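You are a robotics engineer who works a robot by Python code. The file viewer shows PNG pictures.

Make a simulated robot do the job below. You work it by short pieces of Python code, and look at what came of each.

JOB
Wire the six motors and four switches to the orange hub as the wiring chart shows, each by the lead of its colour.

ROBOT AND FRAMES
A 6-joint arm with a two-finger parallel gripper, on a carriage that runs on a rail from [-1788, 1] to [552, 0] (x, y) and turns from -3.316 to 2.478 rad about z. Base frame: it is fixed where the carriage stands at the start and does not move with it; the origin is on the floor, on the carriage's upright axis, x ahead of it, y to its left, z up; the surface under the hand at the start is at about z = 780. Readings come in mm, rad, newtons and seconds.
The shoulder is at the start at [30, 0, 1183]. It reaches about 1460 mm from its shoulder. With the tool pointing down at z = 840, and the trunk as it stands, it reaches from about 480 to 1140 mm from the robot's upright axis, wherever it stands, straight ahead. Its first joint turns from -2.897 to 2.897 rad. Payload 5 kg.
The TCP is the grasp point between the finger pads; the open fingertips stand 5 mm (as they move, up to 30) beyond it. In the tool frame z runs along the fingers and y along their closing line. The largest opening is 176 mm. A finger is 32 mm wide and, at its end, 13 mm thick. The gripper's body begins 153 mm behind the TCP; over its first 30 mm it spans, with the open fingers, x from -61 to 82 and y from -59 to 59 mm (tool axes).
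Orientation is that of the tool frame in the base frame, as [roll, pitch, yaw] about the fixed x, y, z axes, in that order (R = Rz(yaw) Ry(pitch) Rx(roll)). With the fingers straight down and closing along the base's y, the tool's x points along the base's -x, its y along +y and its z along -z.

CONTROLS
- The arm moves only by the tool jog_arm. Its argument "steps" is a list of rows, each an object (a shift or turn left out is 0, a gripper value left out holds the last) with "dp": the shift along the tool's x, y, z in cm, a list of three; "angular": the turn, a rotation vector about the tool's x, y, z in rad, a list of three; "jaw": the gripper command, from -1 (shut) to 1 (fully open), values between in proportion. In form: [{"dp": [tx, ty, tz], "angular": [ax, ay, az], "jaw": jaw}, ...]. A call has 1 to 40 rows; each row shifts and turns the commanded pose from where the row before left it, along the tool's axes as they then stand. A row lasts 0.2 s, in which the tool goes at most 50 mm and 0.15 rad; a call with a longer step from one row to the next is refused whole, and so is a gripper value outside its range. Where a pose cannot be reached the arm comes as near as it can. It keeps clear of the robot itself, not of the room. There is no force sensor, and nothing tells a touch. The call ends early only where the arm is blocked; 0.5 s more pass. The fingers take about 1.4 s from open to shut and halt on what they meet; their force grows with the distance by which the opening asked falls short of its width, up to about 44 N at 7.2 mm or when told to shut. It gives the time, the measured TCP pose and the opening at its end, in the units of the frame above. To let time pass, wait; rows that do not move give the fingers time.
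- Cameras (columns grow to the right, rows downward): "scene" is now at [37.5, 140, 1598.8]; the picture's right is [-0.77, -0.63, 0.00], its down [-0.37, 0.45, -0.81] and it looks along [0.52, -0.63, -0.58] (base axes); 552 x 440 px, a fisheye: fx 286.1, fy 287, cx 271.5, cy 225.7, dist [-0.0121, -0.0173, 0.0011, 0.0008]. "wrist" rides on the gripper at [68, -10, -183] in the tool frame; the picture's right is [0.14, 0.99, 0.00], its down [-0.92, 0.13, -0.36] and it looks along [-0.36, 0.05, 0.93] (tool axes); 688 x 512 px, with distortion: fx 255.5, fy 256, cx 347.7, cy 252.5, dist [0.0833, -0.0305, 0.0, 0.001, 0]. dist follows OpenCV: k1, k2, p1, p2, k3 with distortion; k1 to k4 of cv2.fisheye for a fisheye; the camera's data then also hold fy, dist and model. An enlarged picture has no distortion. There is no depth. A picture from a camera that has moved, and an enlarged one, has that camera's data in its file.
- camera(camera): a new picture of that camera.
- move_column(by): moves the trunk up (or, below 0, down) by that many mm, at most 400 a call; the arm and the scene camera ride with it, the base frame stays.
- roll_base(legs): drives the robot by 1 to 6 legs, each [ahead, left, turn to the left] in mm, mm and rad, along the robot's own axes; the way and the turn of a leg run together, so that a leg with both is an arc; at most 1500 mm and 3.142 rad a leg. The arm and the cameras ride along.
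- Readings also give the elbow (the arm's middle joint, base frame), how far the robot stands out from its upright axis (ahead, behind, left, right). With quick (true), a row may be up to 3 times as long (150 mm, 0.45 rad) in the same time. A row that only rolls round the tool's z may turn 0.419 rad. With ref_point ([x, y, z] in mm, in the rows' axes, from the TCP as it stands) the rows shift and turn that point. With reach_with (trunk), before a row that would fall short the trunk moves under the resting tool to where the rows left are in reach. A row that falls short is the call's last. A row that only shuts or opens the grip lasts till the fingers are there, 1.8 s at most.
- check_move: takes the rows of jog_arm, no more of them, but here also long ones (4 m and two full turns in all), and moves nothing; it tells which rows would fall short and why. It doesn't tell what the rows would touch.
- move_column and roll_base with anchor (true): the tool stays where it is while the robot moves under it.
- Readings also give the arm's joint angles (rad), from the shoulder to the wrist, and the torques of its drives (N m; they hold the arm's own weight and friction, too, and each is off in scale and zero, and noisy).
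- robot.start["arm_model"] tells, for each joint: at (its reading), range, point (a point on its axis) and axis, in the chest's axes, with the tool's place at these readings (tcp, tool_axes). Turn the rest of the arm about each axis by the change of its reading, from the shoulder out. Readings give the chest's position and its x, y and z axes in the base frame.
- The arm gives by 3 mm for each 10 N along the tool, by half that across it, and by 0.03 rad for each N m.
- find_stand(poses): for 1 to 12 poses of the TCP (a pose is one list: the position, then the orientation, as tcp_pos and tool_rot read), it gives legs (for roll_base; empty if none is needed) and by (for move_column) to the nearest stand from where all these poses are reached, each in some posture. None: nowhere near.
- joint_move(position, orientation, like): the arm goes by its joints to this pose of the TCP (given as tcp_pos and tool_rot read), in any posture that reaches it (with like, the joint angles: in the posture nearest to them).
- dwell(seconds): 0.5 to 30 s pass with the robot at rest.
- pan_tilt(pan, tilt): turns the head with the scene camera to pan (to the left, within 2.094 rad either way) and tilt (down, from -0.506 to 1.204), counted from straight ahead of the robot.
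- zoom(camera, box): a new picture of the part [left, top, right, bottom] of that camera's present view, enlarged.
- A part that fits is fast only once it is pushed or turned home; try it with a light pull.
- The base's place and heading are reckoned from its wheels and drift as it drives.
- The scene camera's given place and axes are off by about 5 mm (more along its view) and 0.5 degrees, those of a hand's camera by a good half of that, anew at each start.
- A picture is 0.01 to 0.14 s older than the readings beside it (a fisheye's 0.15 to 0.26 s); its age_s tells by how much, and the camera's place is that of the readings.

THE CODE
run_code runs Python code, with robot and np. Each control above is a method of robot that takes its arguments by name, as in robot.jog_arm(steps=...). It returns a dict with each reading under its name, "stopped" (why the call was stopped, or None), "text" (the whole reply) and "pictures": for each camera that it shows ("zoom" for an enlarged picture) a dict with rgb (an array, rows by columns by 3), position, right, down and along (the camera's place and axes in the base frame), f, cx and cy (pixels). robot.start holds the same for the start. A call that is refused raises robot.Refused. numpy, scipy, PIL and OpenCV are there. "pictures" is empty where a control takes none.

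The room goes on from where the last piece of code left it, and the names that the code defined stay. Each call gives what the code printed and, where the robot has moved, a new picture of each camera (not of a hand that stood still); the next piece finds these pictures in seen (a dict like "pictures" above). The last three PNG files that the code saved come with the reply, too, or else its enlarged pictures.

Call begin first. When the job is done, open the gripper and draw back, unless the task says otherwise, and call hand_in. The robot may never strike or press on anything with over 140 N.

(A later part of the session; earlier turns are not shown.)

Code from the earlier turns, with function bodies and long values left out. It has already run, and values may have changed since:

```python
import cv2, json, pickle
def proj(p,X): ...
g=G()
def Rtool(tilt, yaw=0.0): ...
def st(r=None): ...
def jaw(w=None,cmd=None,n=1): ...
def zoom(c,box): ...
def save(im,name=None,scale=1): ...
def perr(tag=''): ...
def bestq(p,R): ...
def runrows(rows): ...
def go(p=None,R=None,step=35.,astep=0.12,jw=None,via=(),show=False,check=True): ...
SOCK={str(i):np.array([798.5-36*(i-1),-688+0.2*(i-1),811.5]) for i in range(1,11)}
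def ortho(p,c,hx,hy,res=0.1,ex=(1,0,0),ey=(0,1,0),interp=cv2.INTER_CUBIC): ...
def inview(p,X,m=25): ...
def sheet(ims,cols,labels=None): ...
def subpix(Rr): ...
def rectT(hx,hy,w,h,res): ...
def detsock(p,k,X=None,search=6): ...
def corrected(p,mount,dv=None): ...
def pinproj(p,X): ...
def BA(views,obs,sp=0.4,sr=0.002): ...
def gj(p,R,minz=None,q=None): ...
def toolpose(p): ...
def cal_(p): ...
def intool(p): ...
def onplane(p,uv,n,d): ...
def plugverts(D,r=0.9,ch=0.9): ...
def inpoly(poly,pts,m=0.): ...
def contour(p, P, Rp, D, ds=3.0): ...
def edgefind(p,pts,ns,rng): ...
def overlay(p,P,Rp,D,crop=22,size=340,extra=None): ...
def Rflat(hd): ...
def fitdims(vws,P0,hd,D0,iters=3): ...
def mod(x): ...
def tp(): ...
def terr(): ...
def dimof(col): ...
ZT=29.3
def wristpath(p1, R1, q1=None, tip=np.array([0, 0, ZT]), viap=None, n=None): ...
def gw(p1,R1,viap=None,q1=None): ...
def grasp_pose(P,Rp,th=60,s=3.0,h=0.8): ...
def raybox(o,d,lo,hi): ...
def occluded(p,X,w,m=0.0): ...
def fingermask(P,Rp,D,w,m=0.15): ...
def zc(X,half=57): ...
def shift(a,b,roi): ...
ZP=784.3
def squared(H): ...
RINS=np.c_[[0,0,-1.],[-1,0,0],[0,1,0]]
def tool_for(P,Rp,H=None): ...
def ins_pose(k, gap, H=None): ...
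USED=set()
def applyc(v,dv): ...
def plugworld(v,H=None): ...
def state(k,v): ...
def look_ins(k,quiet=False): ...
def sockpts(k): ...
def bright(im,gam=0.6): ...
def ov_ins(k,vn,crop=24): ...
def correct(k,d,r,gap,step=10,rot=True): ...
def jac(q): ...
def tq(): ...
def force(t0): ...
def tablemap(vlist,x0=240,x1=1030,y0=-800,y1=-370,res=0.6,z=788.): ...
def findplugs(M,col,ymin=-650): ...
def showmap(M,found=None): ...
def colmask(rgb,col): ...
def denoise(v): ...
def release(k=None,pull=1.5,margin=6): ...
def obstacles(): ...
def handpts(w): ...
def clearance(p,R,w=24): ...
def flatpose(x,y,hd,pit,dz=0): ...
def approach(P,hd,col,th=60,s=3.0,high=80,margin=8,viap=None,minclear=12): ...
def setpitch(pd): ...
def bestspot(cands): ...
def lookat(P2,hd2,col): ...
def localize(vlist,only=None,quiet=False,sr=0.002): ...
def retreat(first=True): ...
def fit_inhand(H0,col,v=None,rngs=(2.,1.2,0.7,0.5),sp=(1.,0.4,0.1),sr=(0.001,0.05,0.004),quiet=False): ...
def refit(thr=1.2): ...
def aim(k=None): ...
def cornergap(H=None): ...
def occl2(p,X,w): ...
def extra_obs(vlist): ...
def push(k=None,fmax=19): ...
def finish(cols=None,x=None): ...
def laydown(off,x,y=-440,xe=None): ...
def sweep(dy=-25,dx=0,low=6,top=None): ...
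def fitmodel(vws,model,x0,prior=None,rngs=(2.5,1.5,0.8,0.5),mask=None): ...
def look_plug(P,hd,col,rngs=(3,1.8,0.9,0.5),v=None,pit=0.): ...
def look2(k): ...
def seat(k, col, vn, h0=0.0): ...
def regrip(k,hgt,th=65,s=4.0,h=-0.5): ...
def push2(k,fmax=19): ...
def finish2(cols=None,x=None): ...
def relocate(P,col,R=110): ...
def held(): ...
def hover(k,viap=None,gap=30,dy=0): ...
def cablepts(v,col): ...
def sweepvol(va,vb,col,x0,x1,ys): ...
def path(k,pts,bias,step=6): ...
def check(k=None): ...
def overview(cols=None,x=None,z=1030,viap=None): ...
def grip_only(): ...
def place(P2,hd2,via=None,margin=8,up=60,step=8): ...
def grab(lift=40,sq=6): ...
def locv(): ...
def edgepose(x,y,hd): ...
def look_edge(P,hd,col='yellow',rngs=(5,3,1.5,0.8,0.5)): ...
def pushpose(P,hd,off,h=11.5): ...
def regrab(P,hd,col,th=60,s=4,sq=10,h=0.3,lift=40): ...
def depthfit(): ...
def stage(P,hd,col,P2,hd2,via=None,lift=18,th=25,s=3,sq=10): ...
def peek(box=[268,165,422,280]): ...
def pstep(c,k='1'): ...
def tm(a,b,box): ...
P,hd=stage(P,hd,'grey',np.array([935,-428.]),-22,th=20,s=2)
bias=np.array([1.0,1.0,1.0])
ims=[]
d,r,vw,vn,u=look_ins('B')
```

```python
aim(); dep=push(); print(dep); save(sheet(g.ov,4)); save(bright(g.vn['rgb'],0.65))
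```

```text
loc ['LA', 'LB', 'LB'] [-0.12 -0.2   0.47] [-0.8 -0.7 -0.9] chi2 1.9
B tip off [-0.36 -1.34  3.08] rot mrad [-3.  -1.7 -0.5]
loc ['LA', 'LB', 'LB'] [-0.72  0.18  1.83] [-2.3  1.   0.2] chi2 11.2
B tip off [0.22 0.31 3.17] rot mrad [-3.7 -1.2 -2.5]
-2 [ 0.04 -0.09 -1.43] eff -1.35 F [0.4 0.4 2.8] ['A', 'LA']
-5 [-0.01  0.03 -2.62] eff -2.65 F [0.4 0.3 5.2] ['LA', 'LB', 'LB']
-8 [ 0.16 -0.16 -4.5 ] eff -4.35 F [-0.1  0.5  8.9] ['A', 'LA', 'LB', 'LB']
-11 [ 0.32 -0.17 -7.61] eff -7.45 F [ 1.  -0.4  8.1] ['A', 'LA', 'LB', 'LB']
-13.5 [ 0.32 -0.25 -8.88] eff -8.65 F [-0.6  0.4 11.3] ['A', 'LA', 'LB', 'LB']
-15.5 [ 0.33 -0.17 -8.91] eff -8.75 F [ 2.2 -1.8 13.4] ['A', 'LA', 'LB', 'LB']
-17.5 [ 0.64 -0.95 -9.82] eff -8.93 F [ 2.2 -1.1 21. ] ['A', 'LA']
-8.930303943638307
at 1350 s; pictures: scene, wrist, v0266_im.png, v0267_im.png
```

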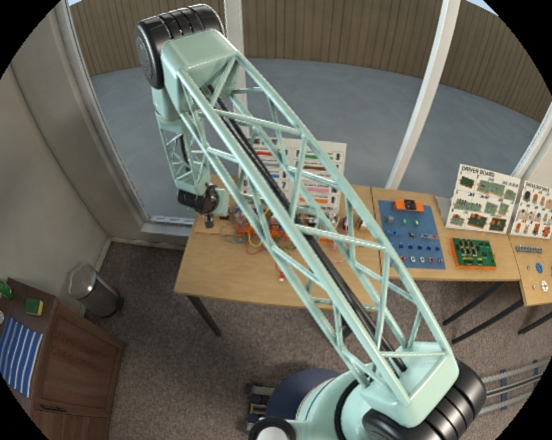

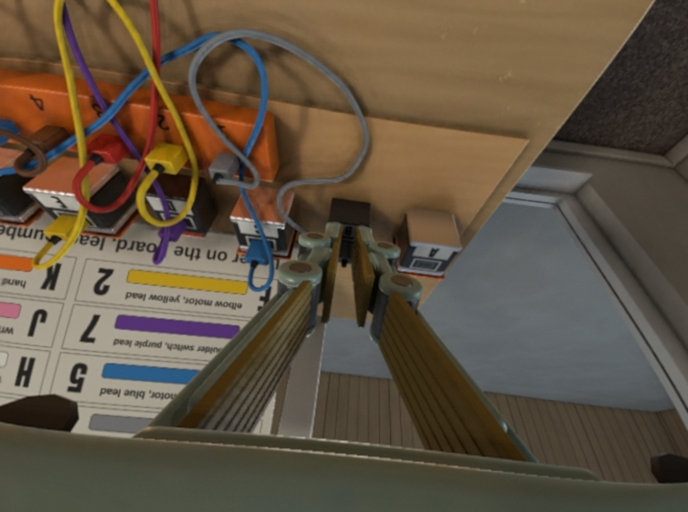

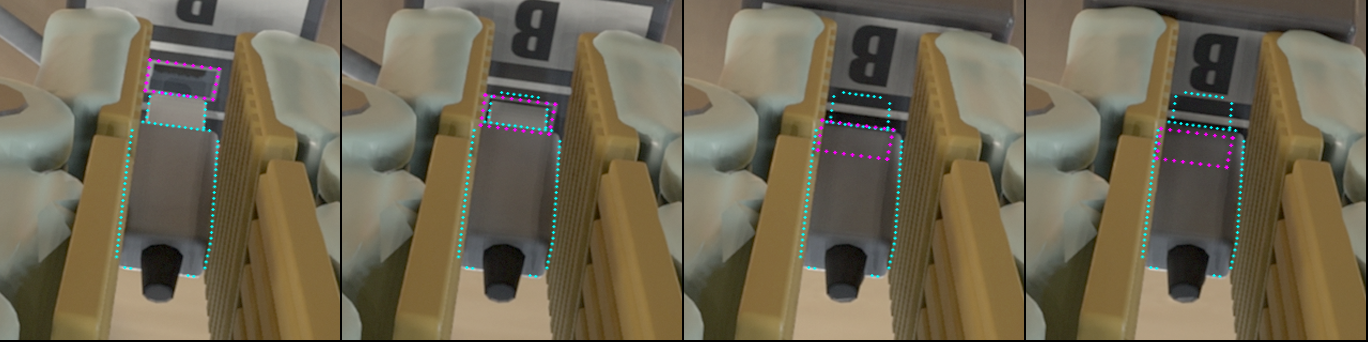

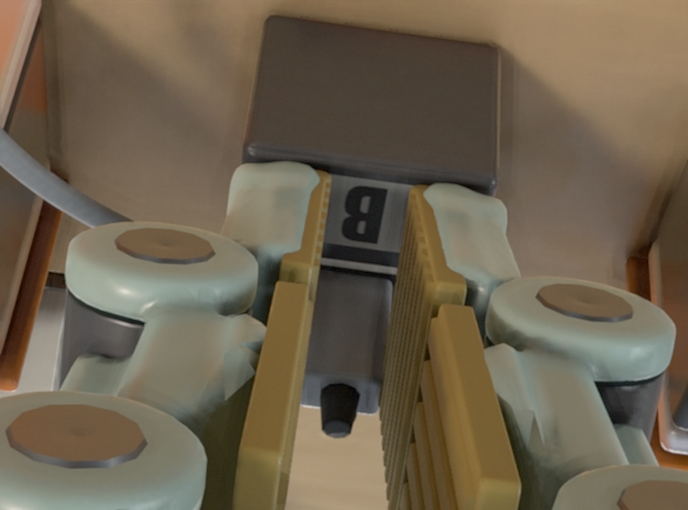

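```python
g.ov=[]; release('B'); retreat(); f=overview(['red'],760)
```

```text
pull [ 0.22  0.01 -8.72] F [ 3.9 -0.6 -2.3]
red [([631.0, -489.0], 0, 46, 18.6, 16.8)]
at 1372 s; pictures: scene, wrist, v0268_im.png, v0269_im.png
```

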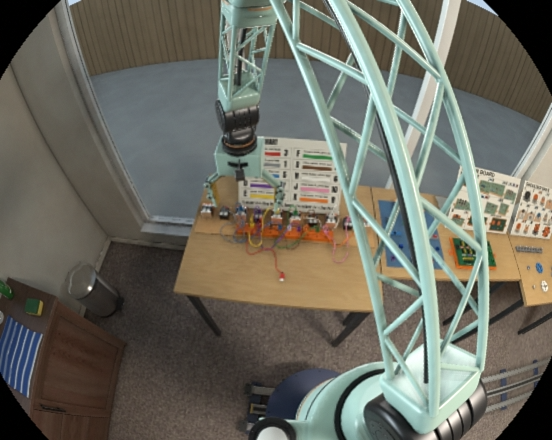

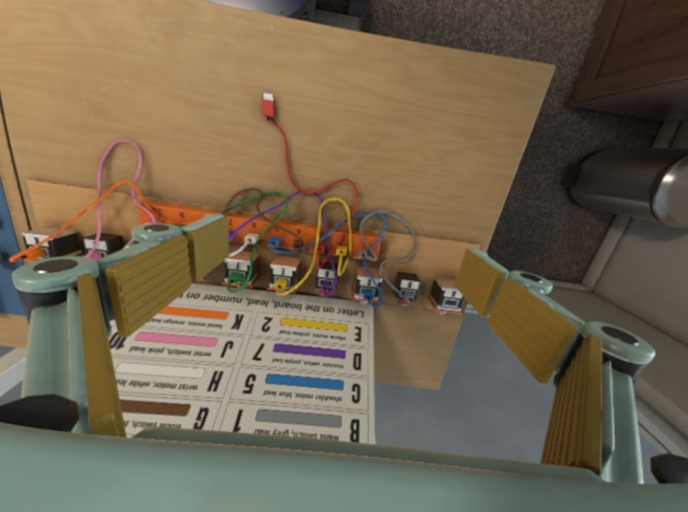

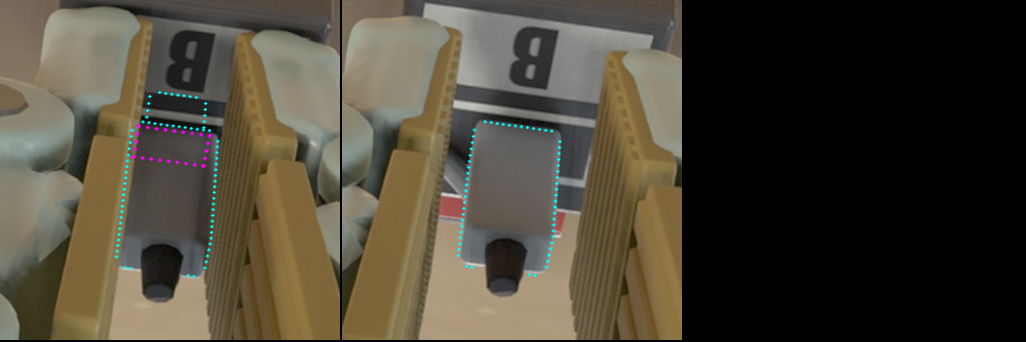

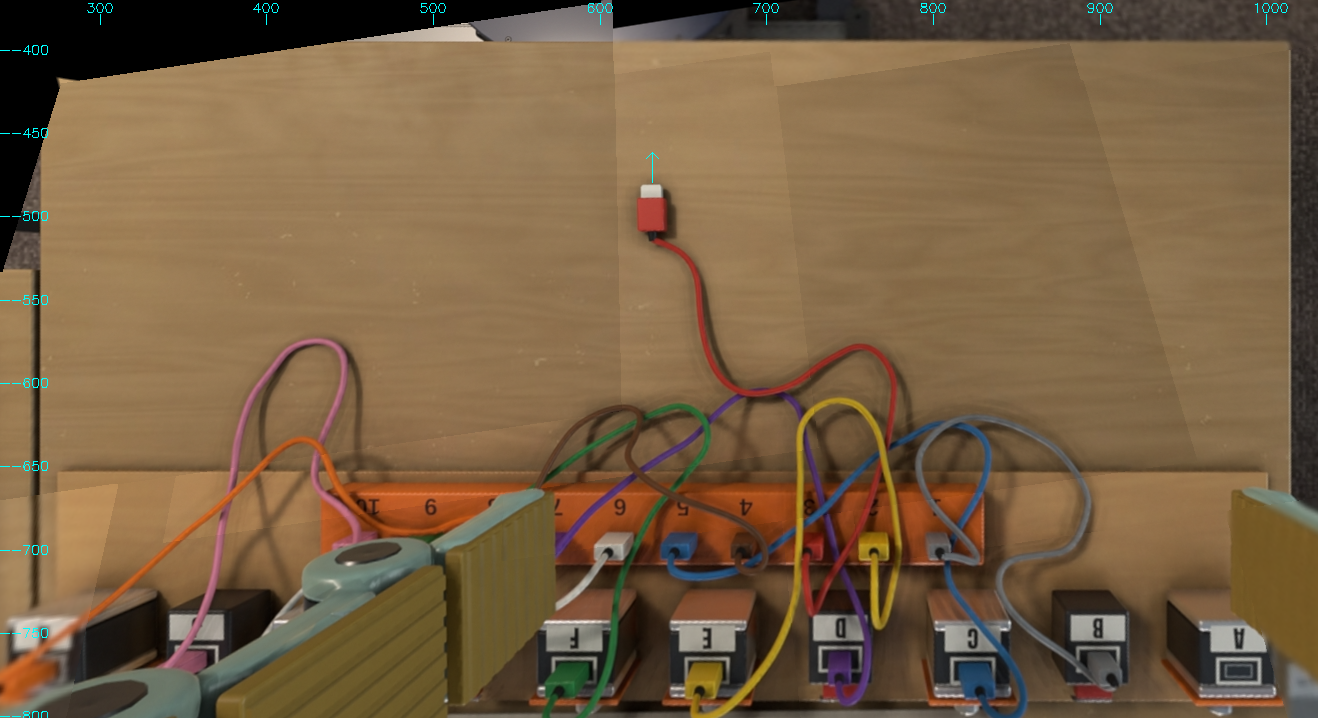

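```python
st(); print(sorted(USED)); perr('now')
bestspot([([830,-430],-10),([860,-435],-10),([880,-440],-15),([800,-420],-5),([870,-440],0)])
g.ov=[]; P,hd,info=lookat(np.array([631,-489.]),0,'red')
approach(np.r_[P[:2],ZP],hd,'red',th=18,s=1,high=60); g.pk['h']=0.4; grab(lift=30,sq=10); save(sheet(g.ov[-4:],4))
```

```text
t 1371.8 p [ 760.2 -611.8 1032.5] z [ 0.    0.02 -1.  ] y [1. 0. 0.] w 175.6 q [-0.54  0.74  0.    2.02  0.03  0.4   0.52] trunk [-300.0, 50.0]
['1', '10', '2', '3', '4', '5', '6', '7', '8', '9', 'B', 'C', 'D', 'E', 'F', 'G', 'H', 'J', 'K']
now err [ 0.2  0.2 -0.5] [ 2.6 -2.6  4.2] mrad
[830, -430] -10 (79, 24, 'plug1')
[860, -435] -10 (75, 24, 'plug1')
[880, -440] -15 (74, 25, 'plug1')
[800, -420] -5 (88, 29, 'plug1')
[870, -440] 0 (71, 19, 'plug1')
plug [ 630.45 -488.7     0.9     0.  ] inl 0.94 n 231
clearance (261, 127, 'plug7')
plug [ 629.69 -487.04    1.21    0.  ] inl 1.00 n 164
plug [ 630.54 -486.49    0.84    0.  ] inl 1.00 n 165
plug [ 630.63 -487.01    0.9     0.  ] inl 1.00 n 165
plug [ 629.52 -486.89    0.9     0.  ] inl 1.00 n 165
in tool [ 3.01 -0.61 31.63] want [ 3.26  0.   31.51] dtq [ 0.16  1.35  0.81 -0.02 -0.24  0.07] z meas-cmd 0.13977216255284475
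width 16.2
inhand d [-0.07  0.85 -0.03  0.02 -2.36  0.12] inl 0.97 n 89
inhand d [ 0.14  0.02 -0.02 -0.    2.81  0.19] inl 0.99 n 90
inhand d [-0.    0.   -0.03 -0.    0.45  0.02] inl 0.98 n 90
inhand d [-0.01 -0.01  0.01  0.    1.   -0.09] inl 1.00 n 89
H [ 2.08  0.02 31.59] pitch 19.1 corner gap -12.4
at 1383 s; pictures: scene, wrist, v0270_im.png
```

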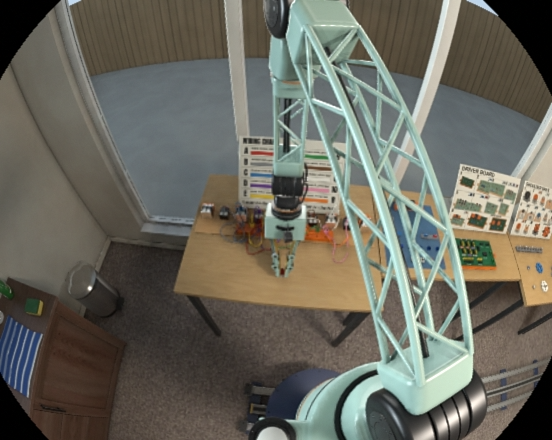

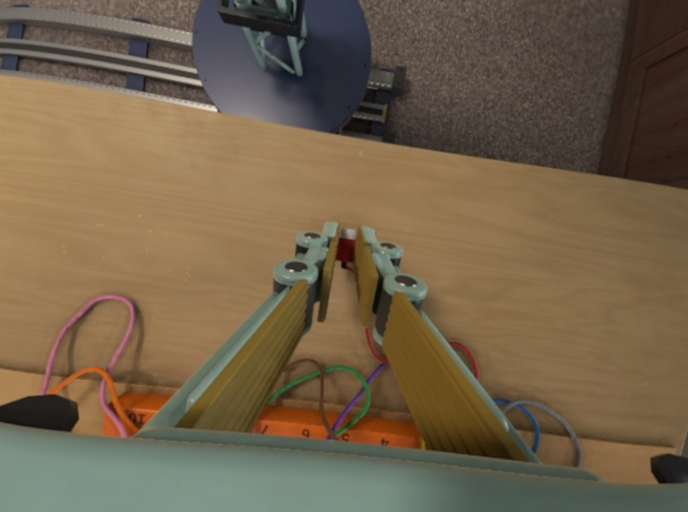

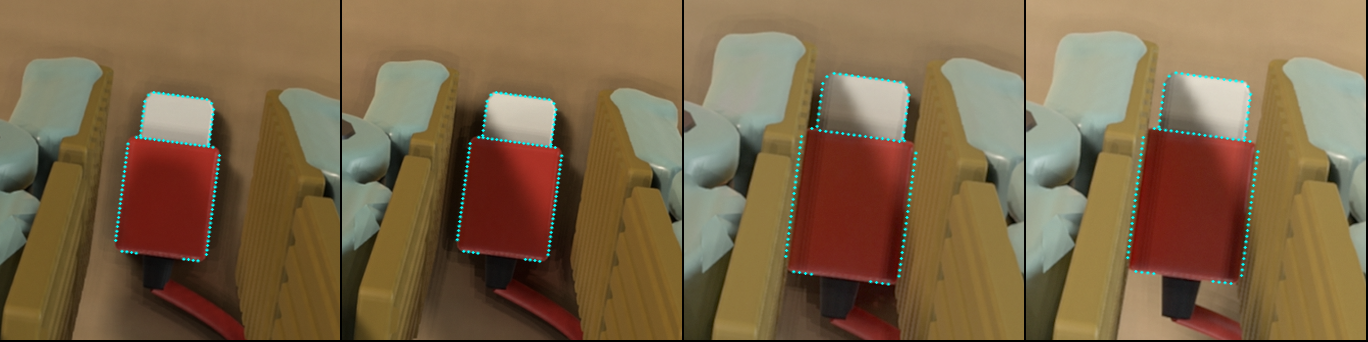

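```python
bestspot([([850,-428],-25),([850,-428],-15),([840,-425],-20)])
z_=g.cmd[0][2]
go([700,-450,z_],step=9); held(); go([790,-445,z_],step=9); held()
g.ov=[]; place(np.array([845,-427.]),-22); jaw(60)
P,hd,info=relocate(np.array([845,-427.]),'red'); save(sheet(g.ov,2)); print(P,hd); save(zoom('scene',[190,195,310,300]))
```

```text
[850, -428] -25 (99, 23, 'plug1')
[850, -428] -15 (85, 27, 'plug1')
[840, -425] -20 (93, 25, 'plug1')
plug [ 841.73 -426.9   -16.08    0.  ] inl 1.00 n 165
clearance 60 (87, 26, 'plug1') 55 (114, 46, 'plug1')
[ 841.73 -426.9   784.3 ] -16.080158345341253
at 1394 s; pictures: scene, wrist, v0271_im.png, v0272_im.png
```

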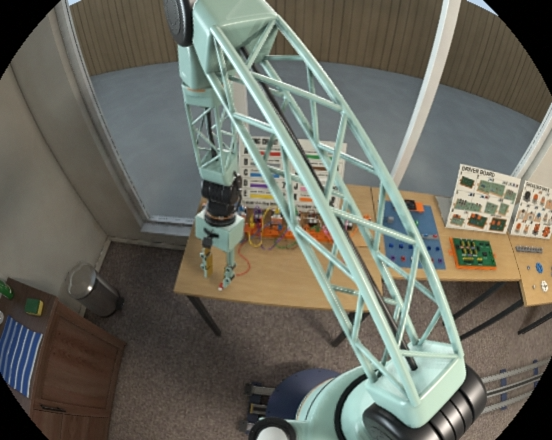

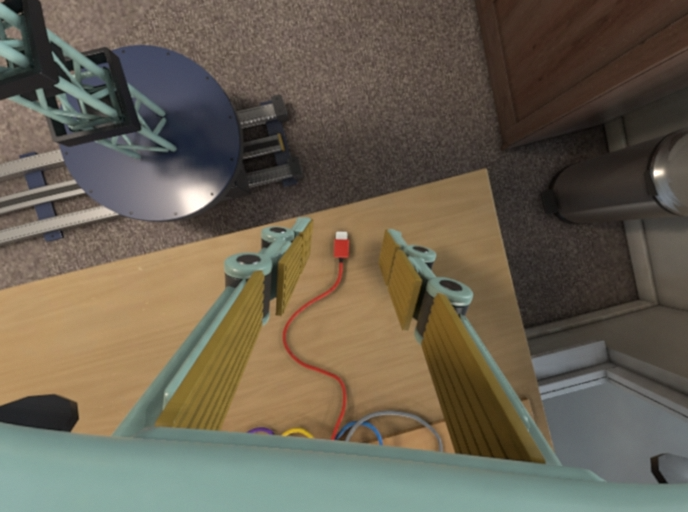

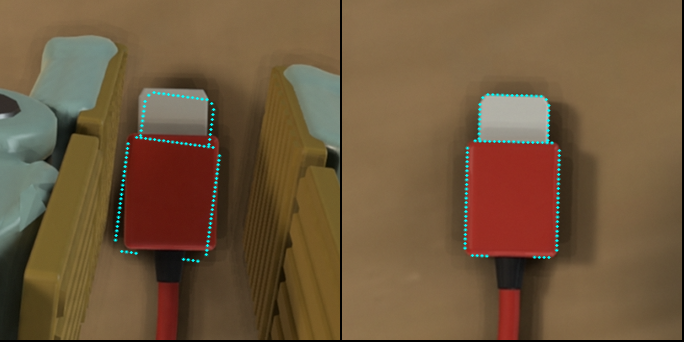

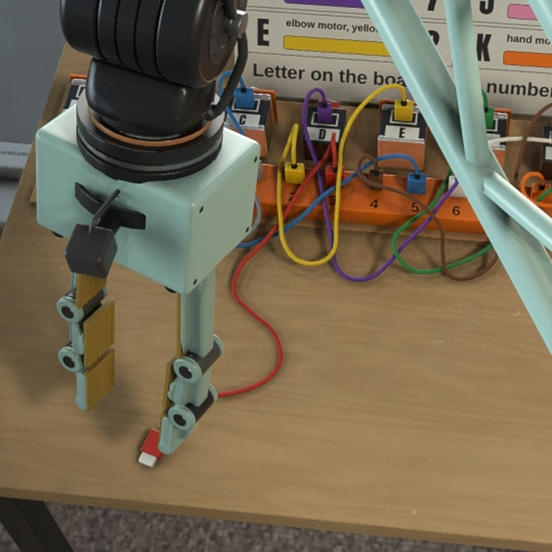

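```python
approach(P,hd,'red',th=60,s=4,high=70); g.pk['h']=0.3; grab(sq=10); save(sheet(g.ov,4))
p1,R1=ins_pose('A',40); print(p1,bestq(p1,R1))
```

```text
clearance (88, 27, 'plug1')
plug [ 843.55 -426.73  -15.93   -0.  ] inl 1.00 n 159
plug [ 842.78 -425.92  -15.9    -0.  ] inl 0.96 n 156
plug [ 843.3  -426.77  -16.08    0.  ] inl 0.99 n 156
plug [ 843.66 -426.41  -15.96   -0.  ] inl 1.00 n 156
in tool [-4.68 -0.43 41.55] want [-4.58 -0.07 41.18] dtq [ 0.11 -0.91  0.21  0.16  0.   -0.12] z meas-cmd 1.0435935394490343
width 16.1
inhand d [ 0.01  0.12 -0.02 -0.   -0.85  0.09] inl 1.00 n 76
inhand d [-0.05 -0.06  0.    0.01  0.42 -0.21] inl 1.00 n 76
inhand d [-0.04 -0.01  0.    0.01  0.08 -0.19] inl 1.00 n 76
inhand d [ 0.05 -0.06  0.01 -0.01  0.32  0.23] inl 1.00 n 76
H [-4.67 -0.01 41.54] pitch 60.0 corner gap 0.3
[ 960.79 -725.01  910.52] [-0.81  1.03  0.    1.8   1.42 -0.38 -0.67]
at 1406 s; pictures: scene, wrist, v0273_im.png
```

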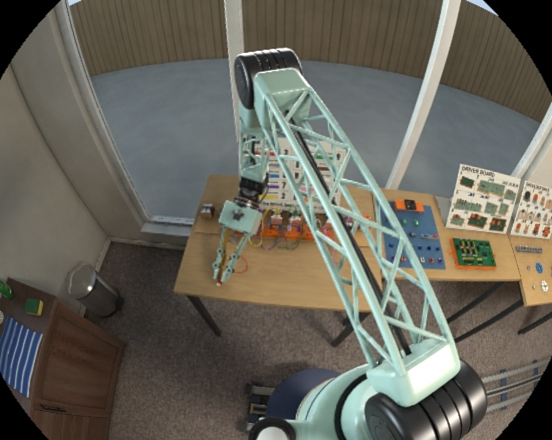

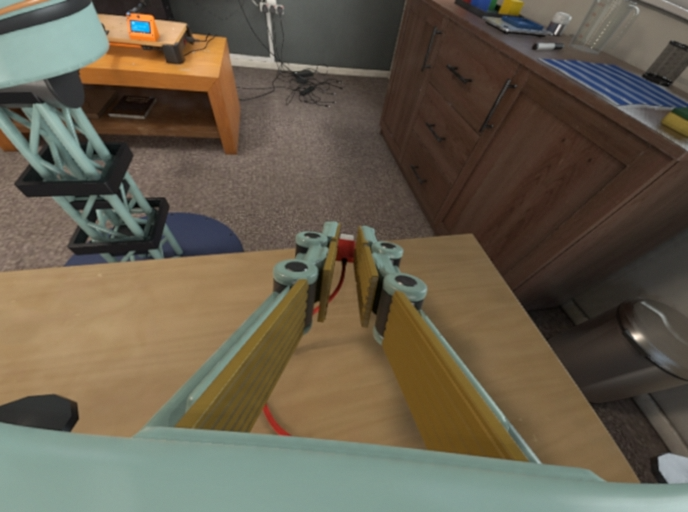

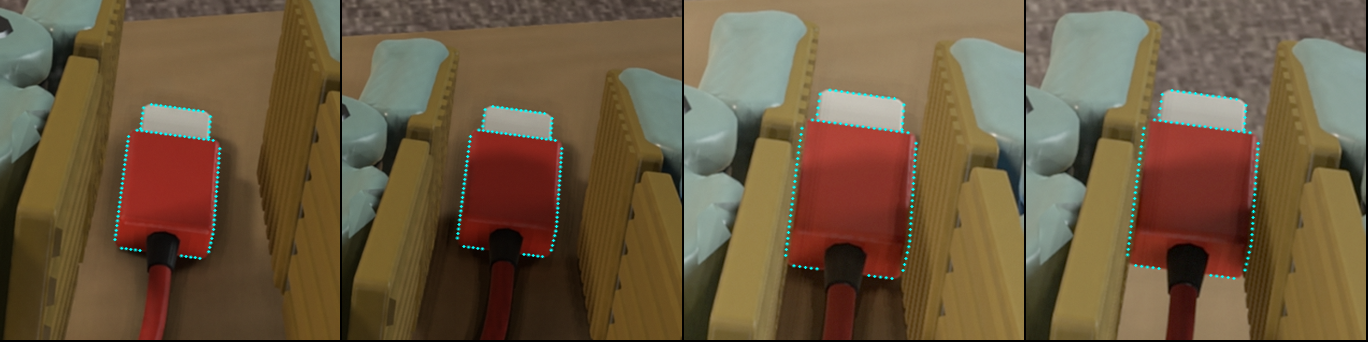

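```python
hover('A',viap=[[850,-480,920],[930,-640,940]],gap=40); save(zoom('scene',[180,185,290,270]))
```

```text
inhand d [-0.18  0.04  0.05 -0.01  0.22 -0.05] inl 0.88 n 77
loc ['A', 'A', 'LA', 'LB', 'IA'] [-0.32 -1.56 -0.83] [-0.2  1.9  0.4] chi2 18.1
A tip off [ 1.93  0.31 40.78] rot mrad [ 2.1 -0.1  0.5]
corner gap 0.3
at 1412 s; pictures: scene, wrist, v0274_im.png, v0275_im.png, v0276_im.png
```

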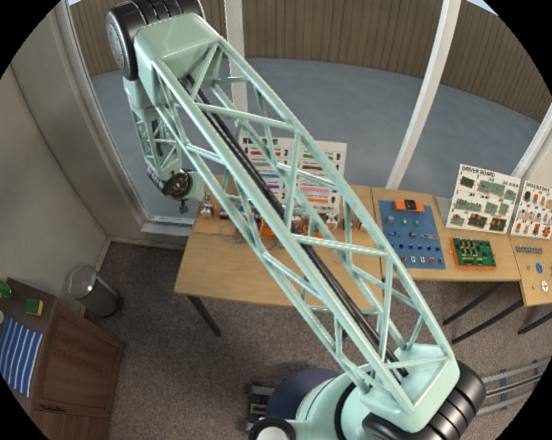

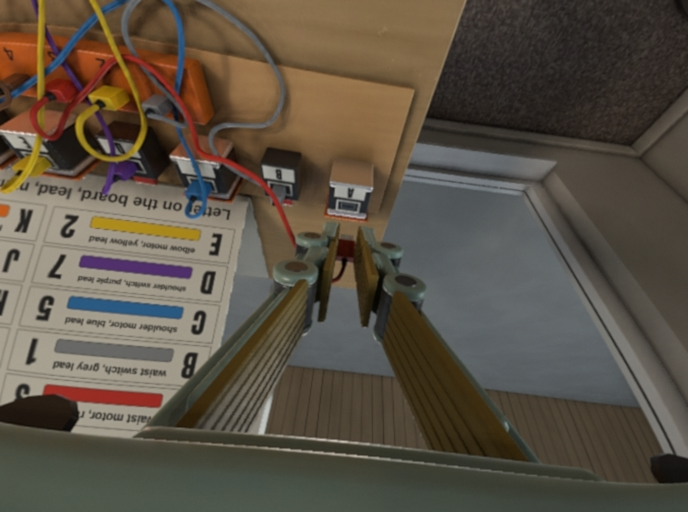

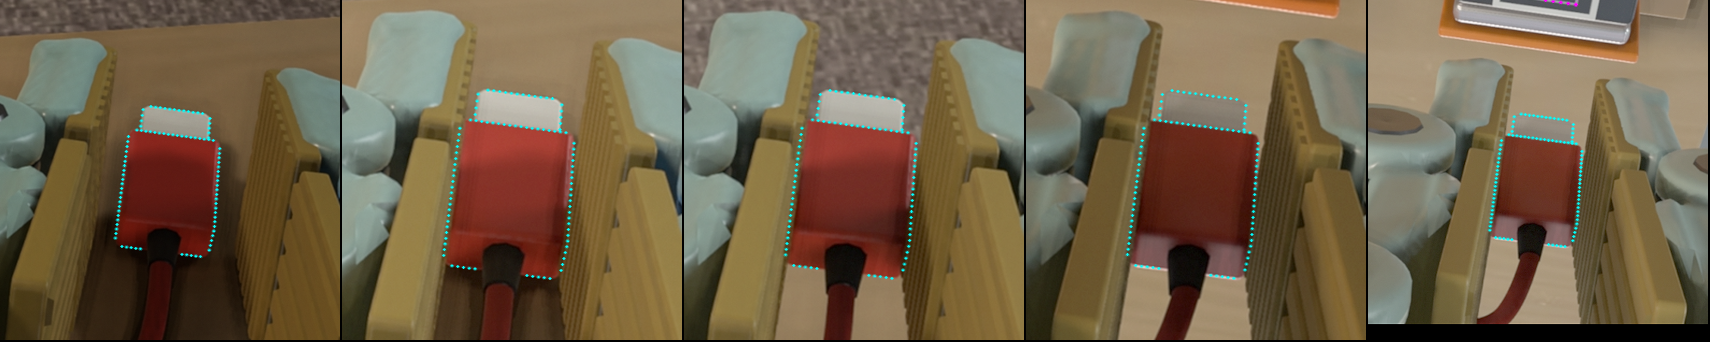

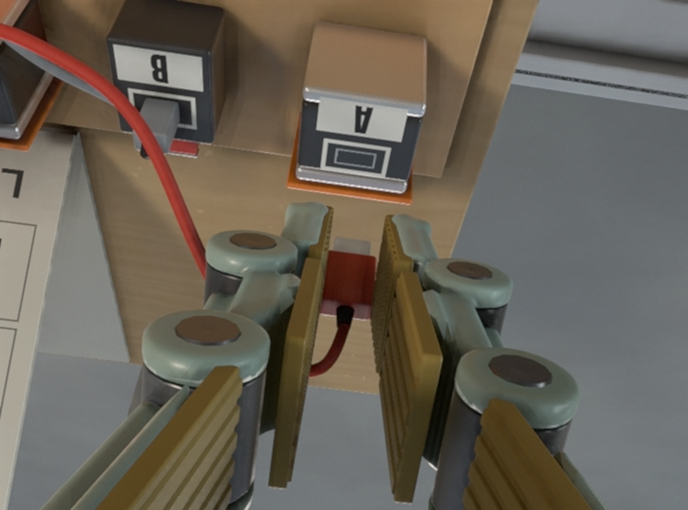

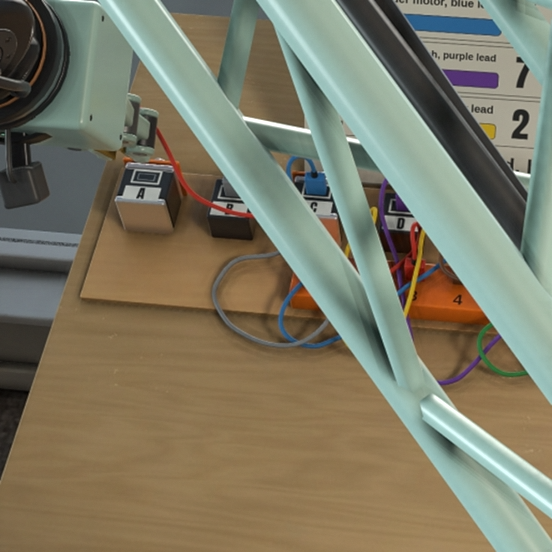

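```python
aim(); dep=push(); print(dep); save(sheet(g.ov,4)); save(bright(g.vn['rgb'],0.65))
```

```text
loc ['LA', 'LA', 'IA'] [ 0.42 -1.01  0.12] [-0.3 -0.6 -0.5] chi2 9.8
A tip off [-0.55  0.11  9.8 ] rot mrad [ 0.1 -2.1 -0.3]
loc ['LA', 'LA'] [ 0.63  0.05 -0.01] [ 0.1 -0.8  0.8] chi2 2.0
A tip off [-0.5   0.36  3.31] rot mrad [-0.6 -2.6  0. ]
-2 [ 0.51  0.04 -1.67] eff -1.71 F [-0.2  1.4 -0.7] ['LA', 'LB', 'LA']
-5 [ 0.59  0.13 -2.59] eff -2.71 F [-0.3  2.1  3.9] ['LA', 'LB', 'LA']
-8 [ 0.42  0.06 -4.55] eff -4.60 F [-1.6  2.2  9.7] ['LA', 'LB', 'LA']
-11 [ 0.4  -0.01 -8.92] eff -8.90 F [-1.5  0.9  6.6] ['LA', 'LB', 'LA']
-13.5 [ 0.39 -0.02 -8.93] eff -8.91 F [-2.2  2.3 11.7] ['LA', 'LB', 'LA']
-15.5 [ 0.46  0.07 -8.87] eff -8.93 F [-2.5  2.2 15.5] ['LA', 'LB', 'LA']
-17.5 [ 0.68 -0.38 -9.49] eff -9.14 F [-3.9  5.2 24.2] ['LA', 'LB', 'LA']
-9.137245643379707
at 1418 s; pictures: scene, wrist, v0277_im.png, v0278_im.png
```

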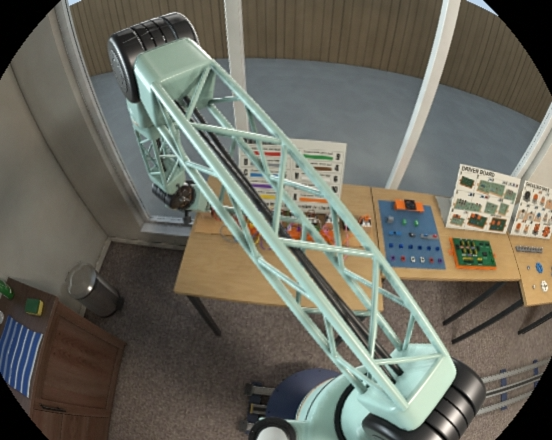

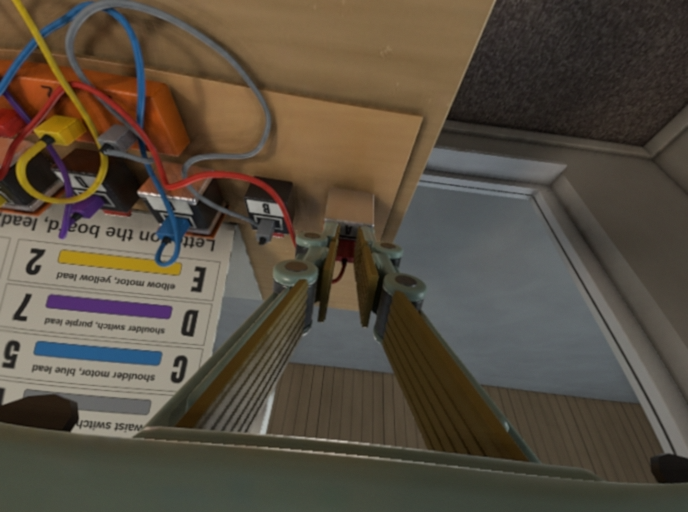

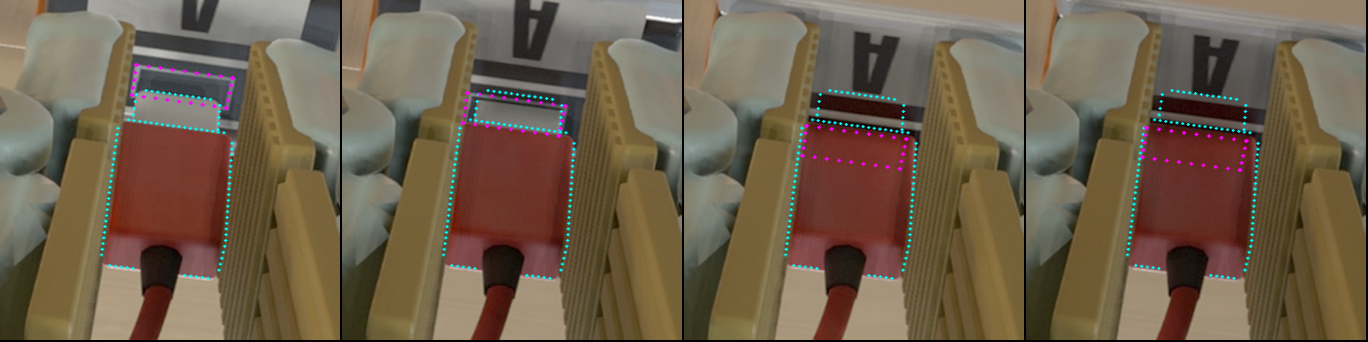

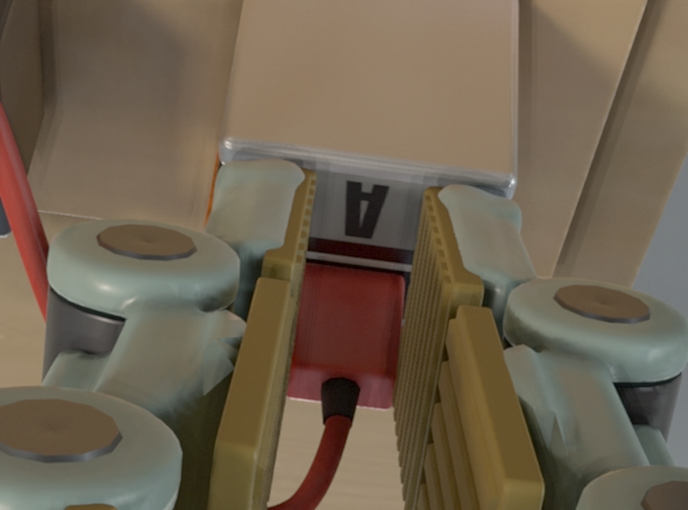

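```python
g.ov=[]; release('A'); retreat(); f=overview([],760)
```

```text
pull [  2.02  -1.33 -10.04] F [-0.4  3.4 -4.3]
at 1438 s; pictures: scene, wrist, v0279_im.png, v0280_im.png
```

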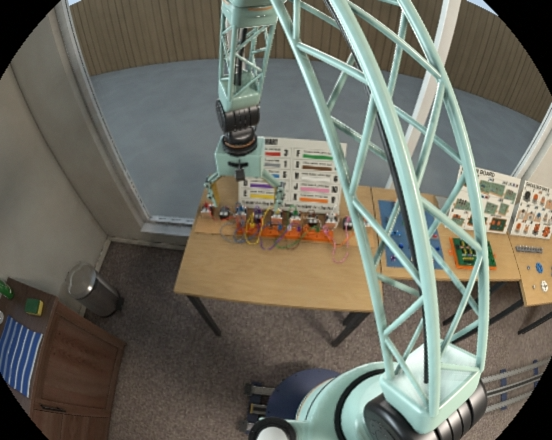

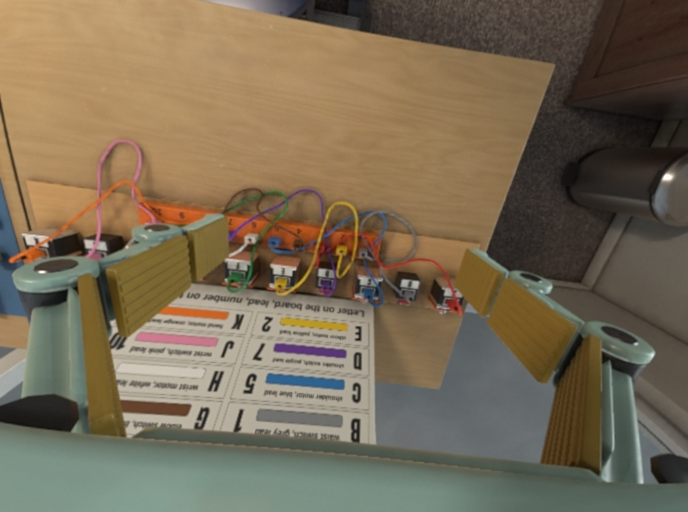

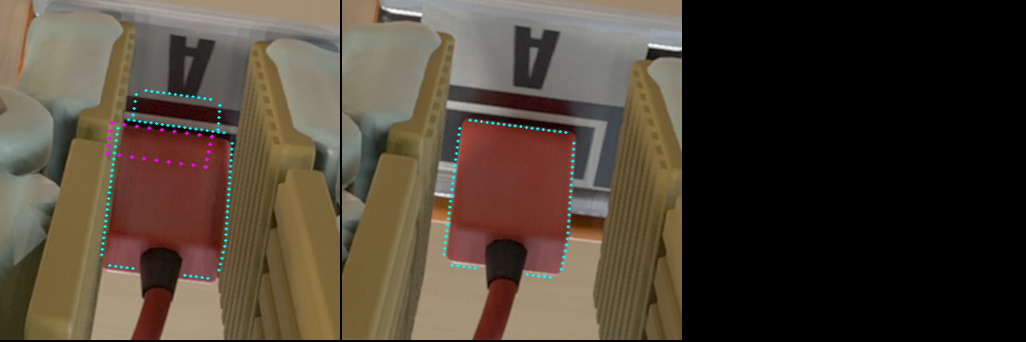

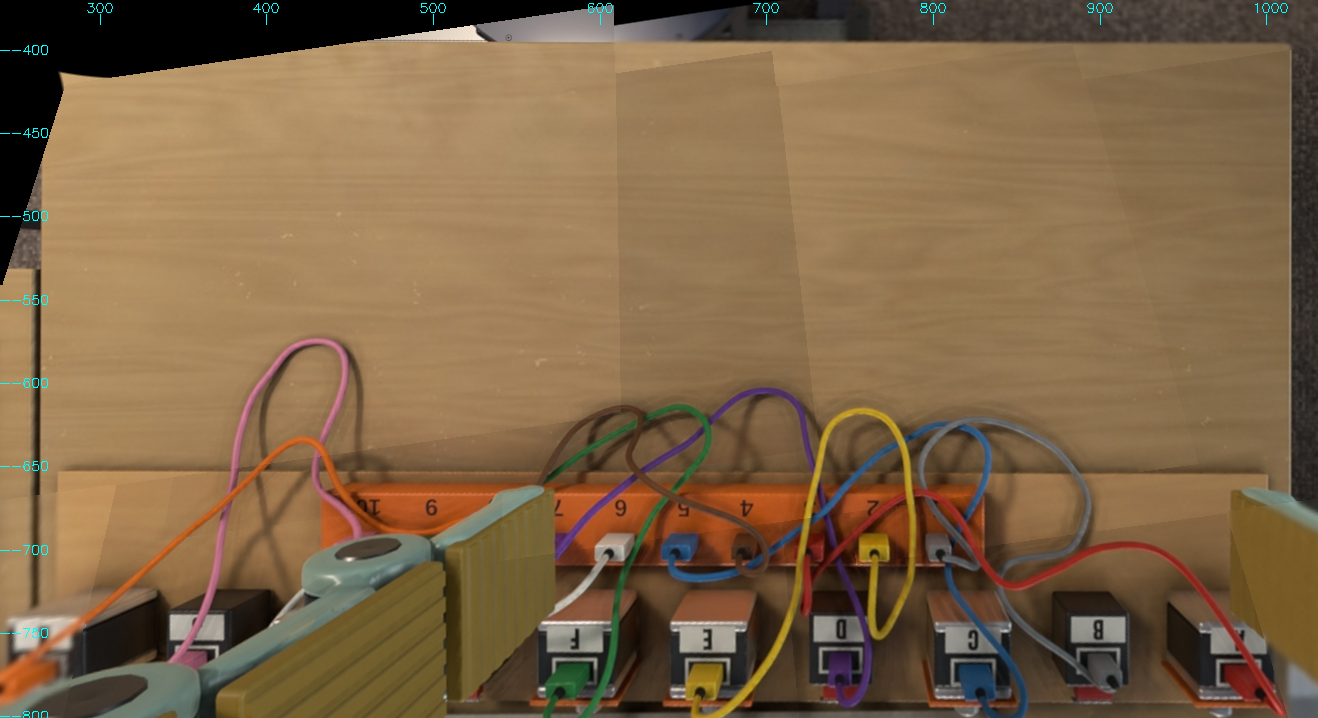

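```python
Ra=Rtool(-52)
for x in (900,760,620,480,360):
    p=np.array([x,-545,880.]); print(x,bestq(p,Ra),clearance(p,Ra,176))
tip=g.cmd[0]+g.cmd[1][:,2]*ZT
gw(np.array([760,-545,900.]),Ra,viap=[[760,-560,960]]); st()
go([760,-545,875.])
COL=dict(zip('ABCDEFGHJK',['red','grey','blue','purple','yellow','green','brown','white','pink','orange']))
COL.update({'3':'red','1':'grey','5':'blue','7':'purple','2':'yellow','9':'green','4':'brown','6':'white','10':'pink','8':'orange'})
def audit(keys):
    out=[]
    for k in keys:
        v=zc(SOCK[k]+[0,0,8],57); U=proj(v,SOCK[k]+[0,0,8])[0]; s=v['f']/np.linalg.norm(SOCK[k]-v['position'])*24
        M=np.array([[440/(2*s),0,220-U[0]*440/(2*s)],[0,440/(2*s),220-U[1]*440/(2*s)]])
        im=cv2.warpAffine(bright(v['rgb'],0.8),M,(440,440),flags=cv2.INTER_CUBIC); cv2.putText(im,k+' '+COL[k],(5,22),0,0.7,(255,255,255),2); out.append(im); AV[k]=v
    return out
AV={}
o=audit(['1','2','3','4','C','D','E']); save(sheet(o,4))
```

```text
900 [-1.09  1.15  0.    2.19  0.98 -1.01  0.22] (292, 137, 'hub')
760 [-0.95  1.21  0.    2.43  0.75 -1.24  0.42] (292, 137, 'hub')
620 None (292, 137, 'hub')
480 None (292, 137, 'hub')
360 None (292, 137, 'hub')
t 1443.0 p [ 758.3 -544.   901.1] z [-0.   -0.79 -0.62] y [ 1. -0.  0.] w 175.5 q [-0.95  1.17  0.    2.45  0.75 -1.22  0.41] trunk [-300.0, 50.0]
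at 1444 s; pictures: scene, wrist, v0281_im.png
```

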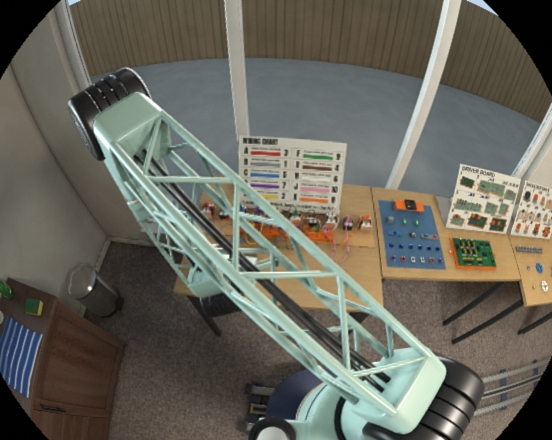

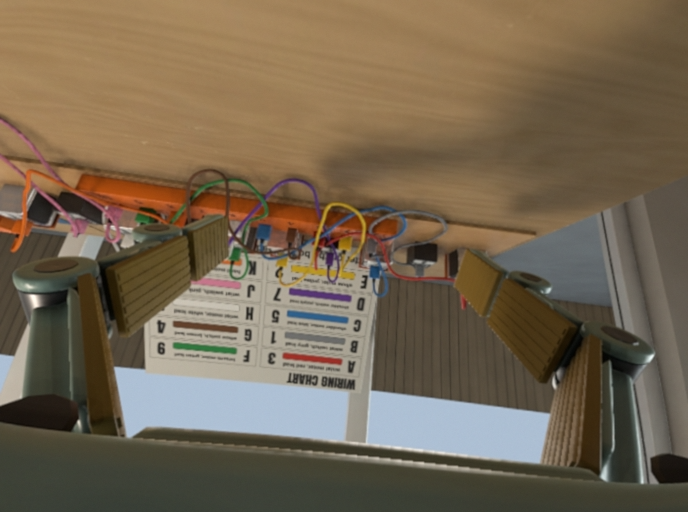

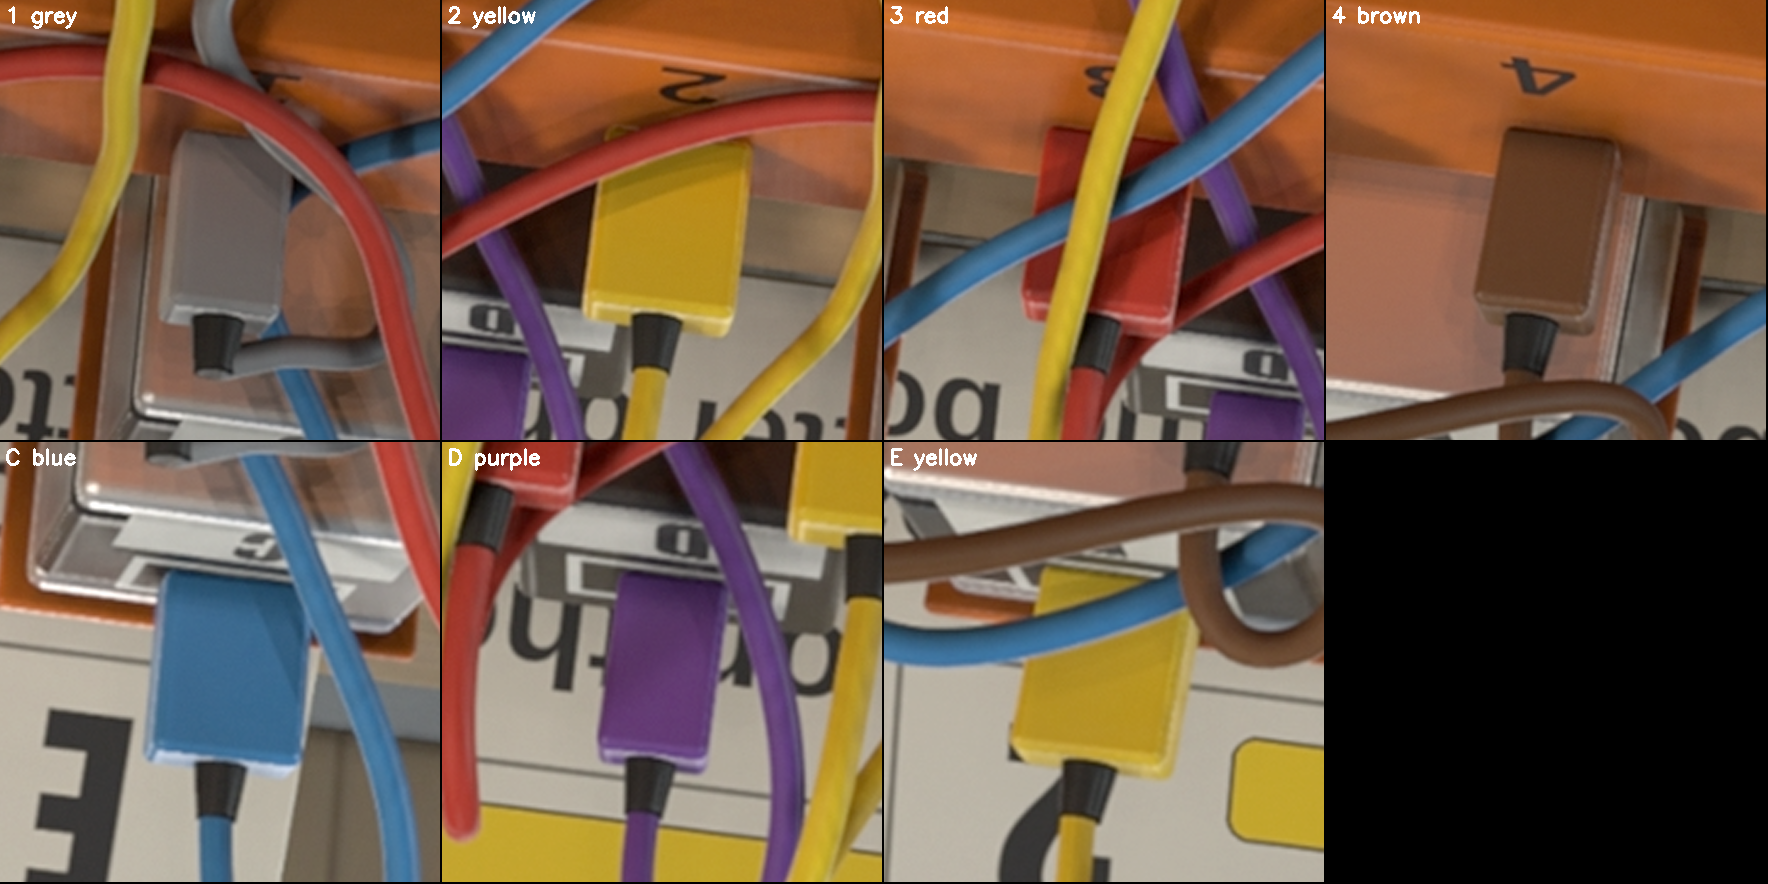

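```python
def hfit(keys):
    for k in keys:
        v=AV[k]; D=dict(dimof(COL[k]),Lt=0.3)
        def mod(x): return SOCK[k]+[x[0],0,x[1]],RINS,D
        x,info=fitmodel([v],mod,np.zeros(2),prior=lambda x:x/np.array([3,3.]),rngs=(2.5,1.5,0.8,0.5))
        print(k,COL[k],'dx %.1f height %.2f inl %.2f'%(x[0],x[1],info['inl']))
jaw(176)
o=audit(['5','6','B','F']); hfit(['1','2','3','4','5','6','B','C','D','E','F'])
go([880,-545,880.]); o+=audit(['A','B']); hfit(['A','B'])
save(sheet(o,3))
for t,y,z in [(-45,-590,910),(-40,-600,915),(-45,-600,900),(-40,-610,920)]:
    for x in (560,450,360):
        p=np.array([x,y,z],float); print(t,y,z,x,bestq(p,Rtool(t)),clearance(p,Rtool(t),176))
```

```text
1 grey dx 0.7 height -0.28 inl 0.86
2 yellow dx 0.7 height -0.80 inl 0.92
3 red dx 0.8 height -0.75 inl 0.91
4 brown dx 0.6 height -0.83 inl 0.96
5 blue dx -0.0 height -0.57 inl 0.92
6 white dx 0.6 height 0.34 inl 0.71
B grey dx -1.0 height -0.42 inl 0.79
C blue dx 0.9 height -0.96 inl 0.93
D purple dx 0.1 height -1.02 inl 0.80
E yellow dx 0.6 height -0.95 inl 0.93
F green dx -0.2 height -0.91 inl 0.81
A red dx 0.3 height -1.19 inl 0.98
B grey dx -0.1 height -1.34 inl 0.86
-45 -590 910 560 None (263, 122, 'plug10')
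-45 -590 910 450 None (263, 122, 'plug8')
-45 -590 910 360 None (263, 122, 'plug10')
-40 -600 915 560 None (254, 118, 'plug10')
-40 -600 915 450 None (254, 118, 'plug8')
-40 -600 915 360 None (254, 118, 'plug10')
-45 -600 900 560 None (249, 107, 'plug10')
-45 -600 900 450 None (249, 108, 'plug8')
-45 -600 900 360 None (249, 107, 'plug10')
-40 -610 920 560 None (248, 116, 'plug10')
-40 -610 920 450 None (248, 116, 'plug8')
-40 -610 920 360 None (248, 116, 'plug10')
at 1445 s; pictures: scene, wrist, v0282_im.png
```

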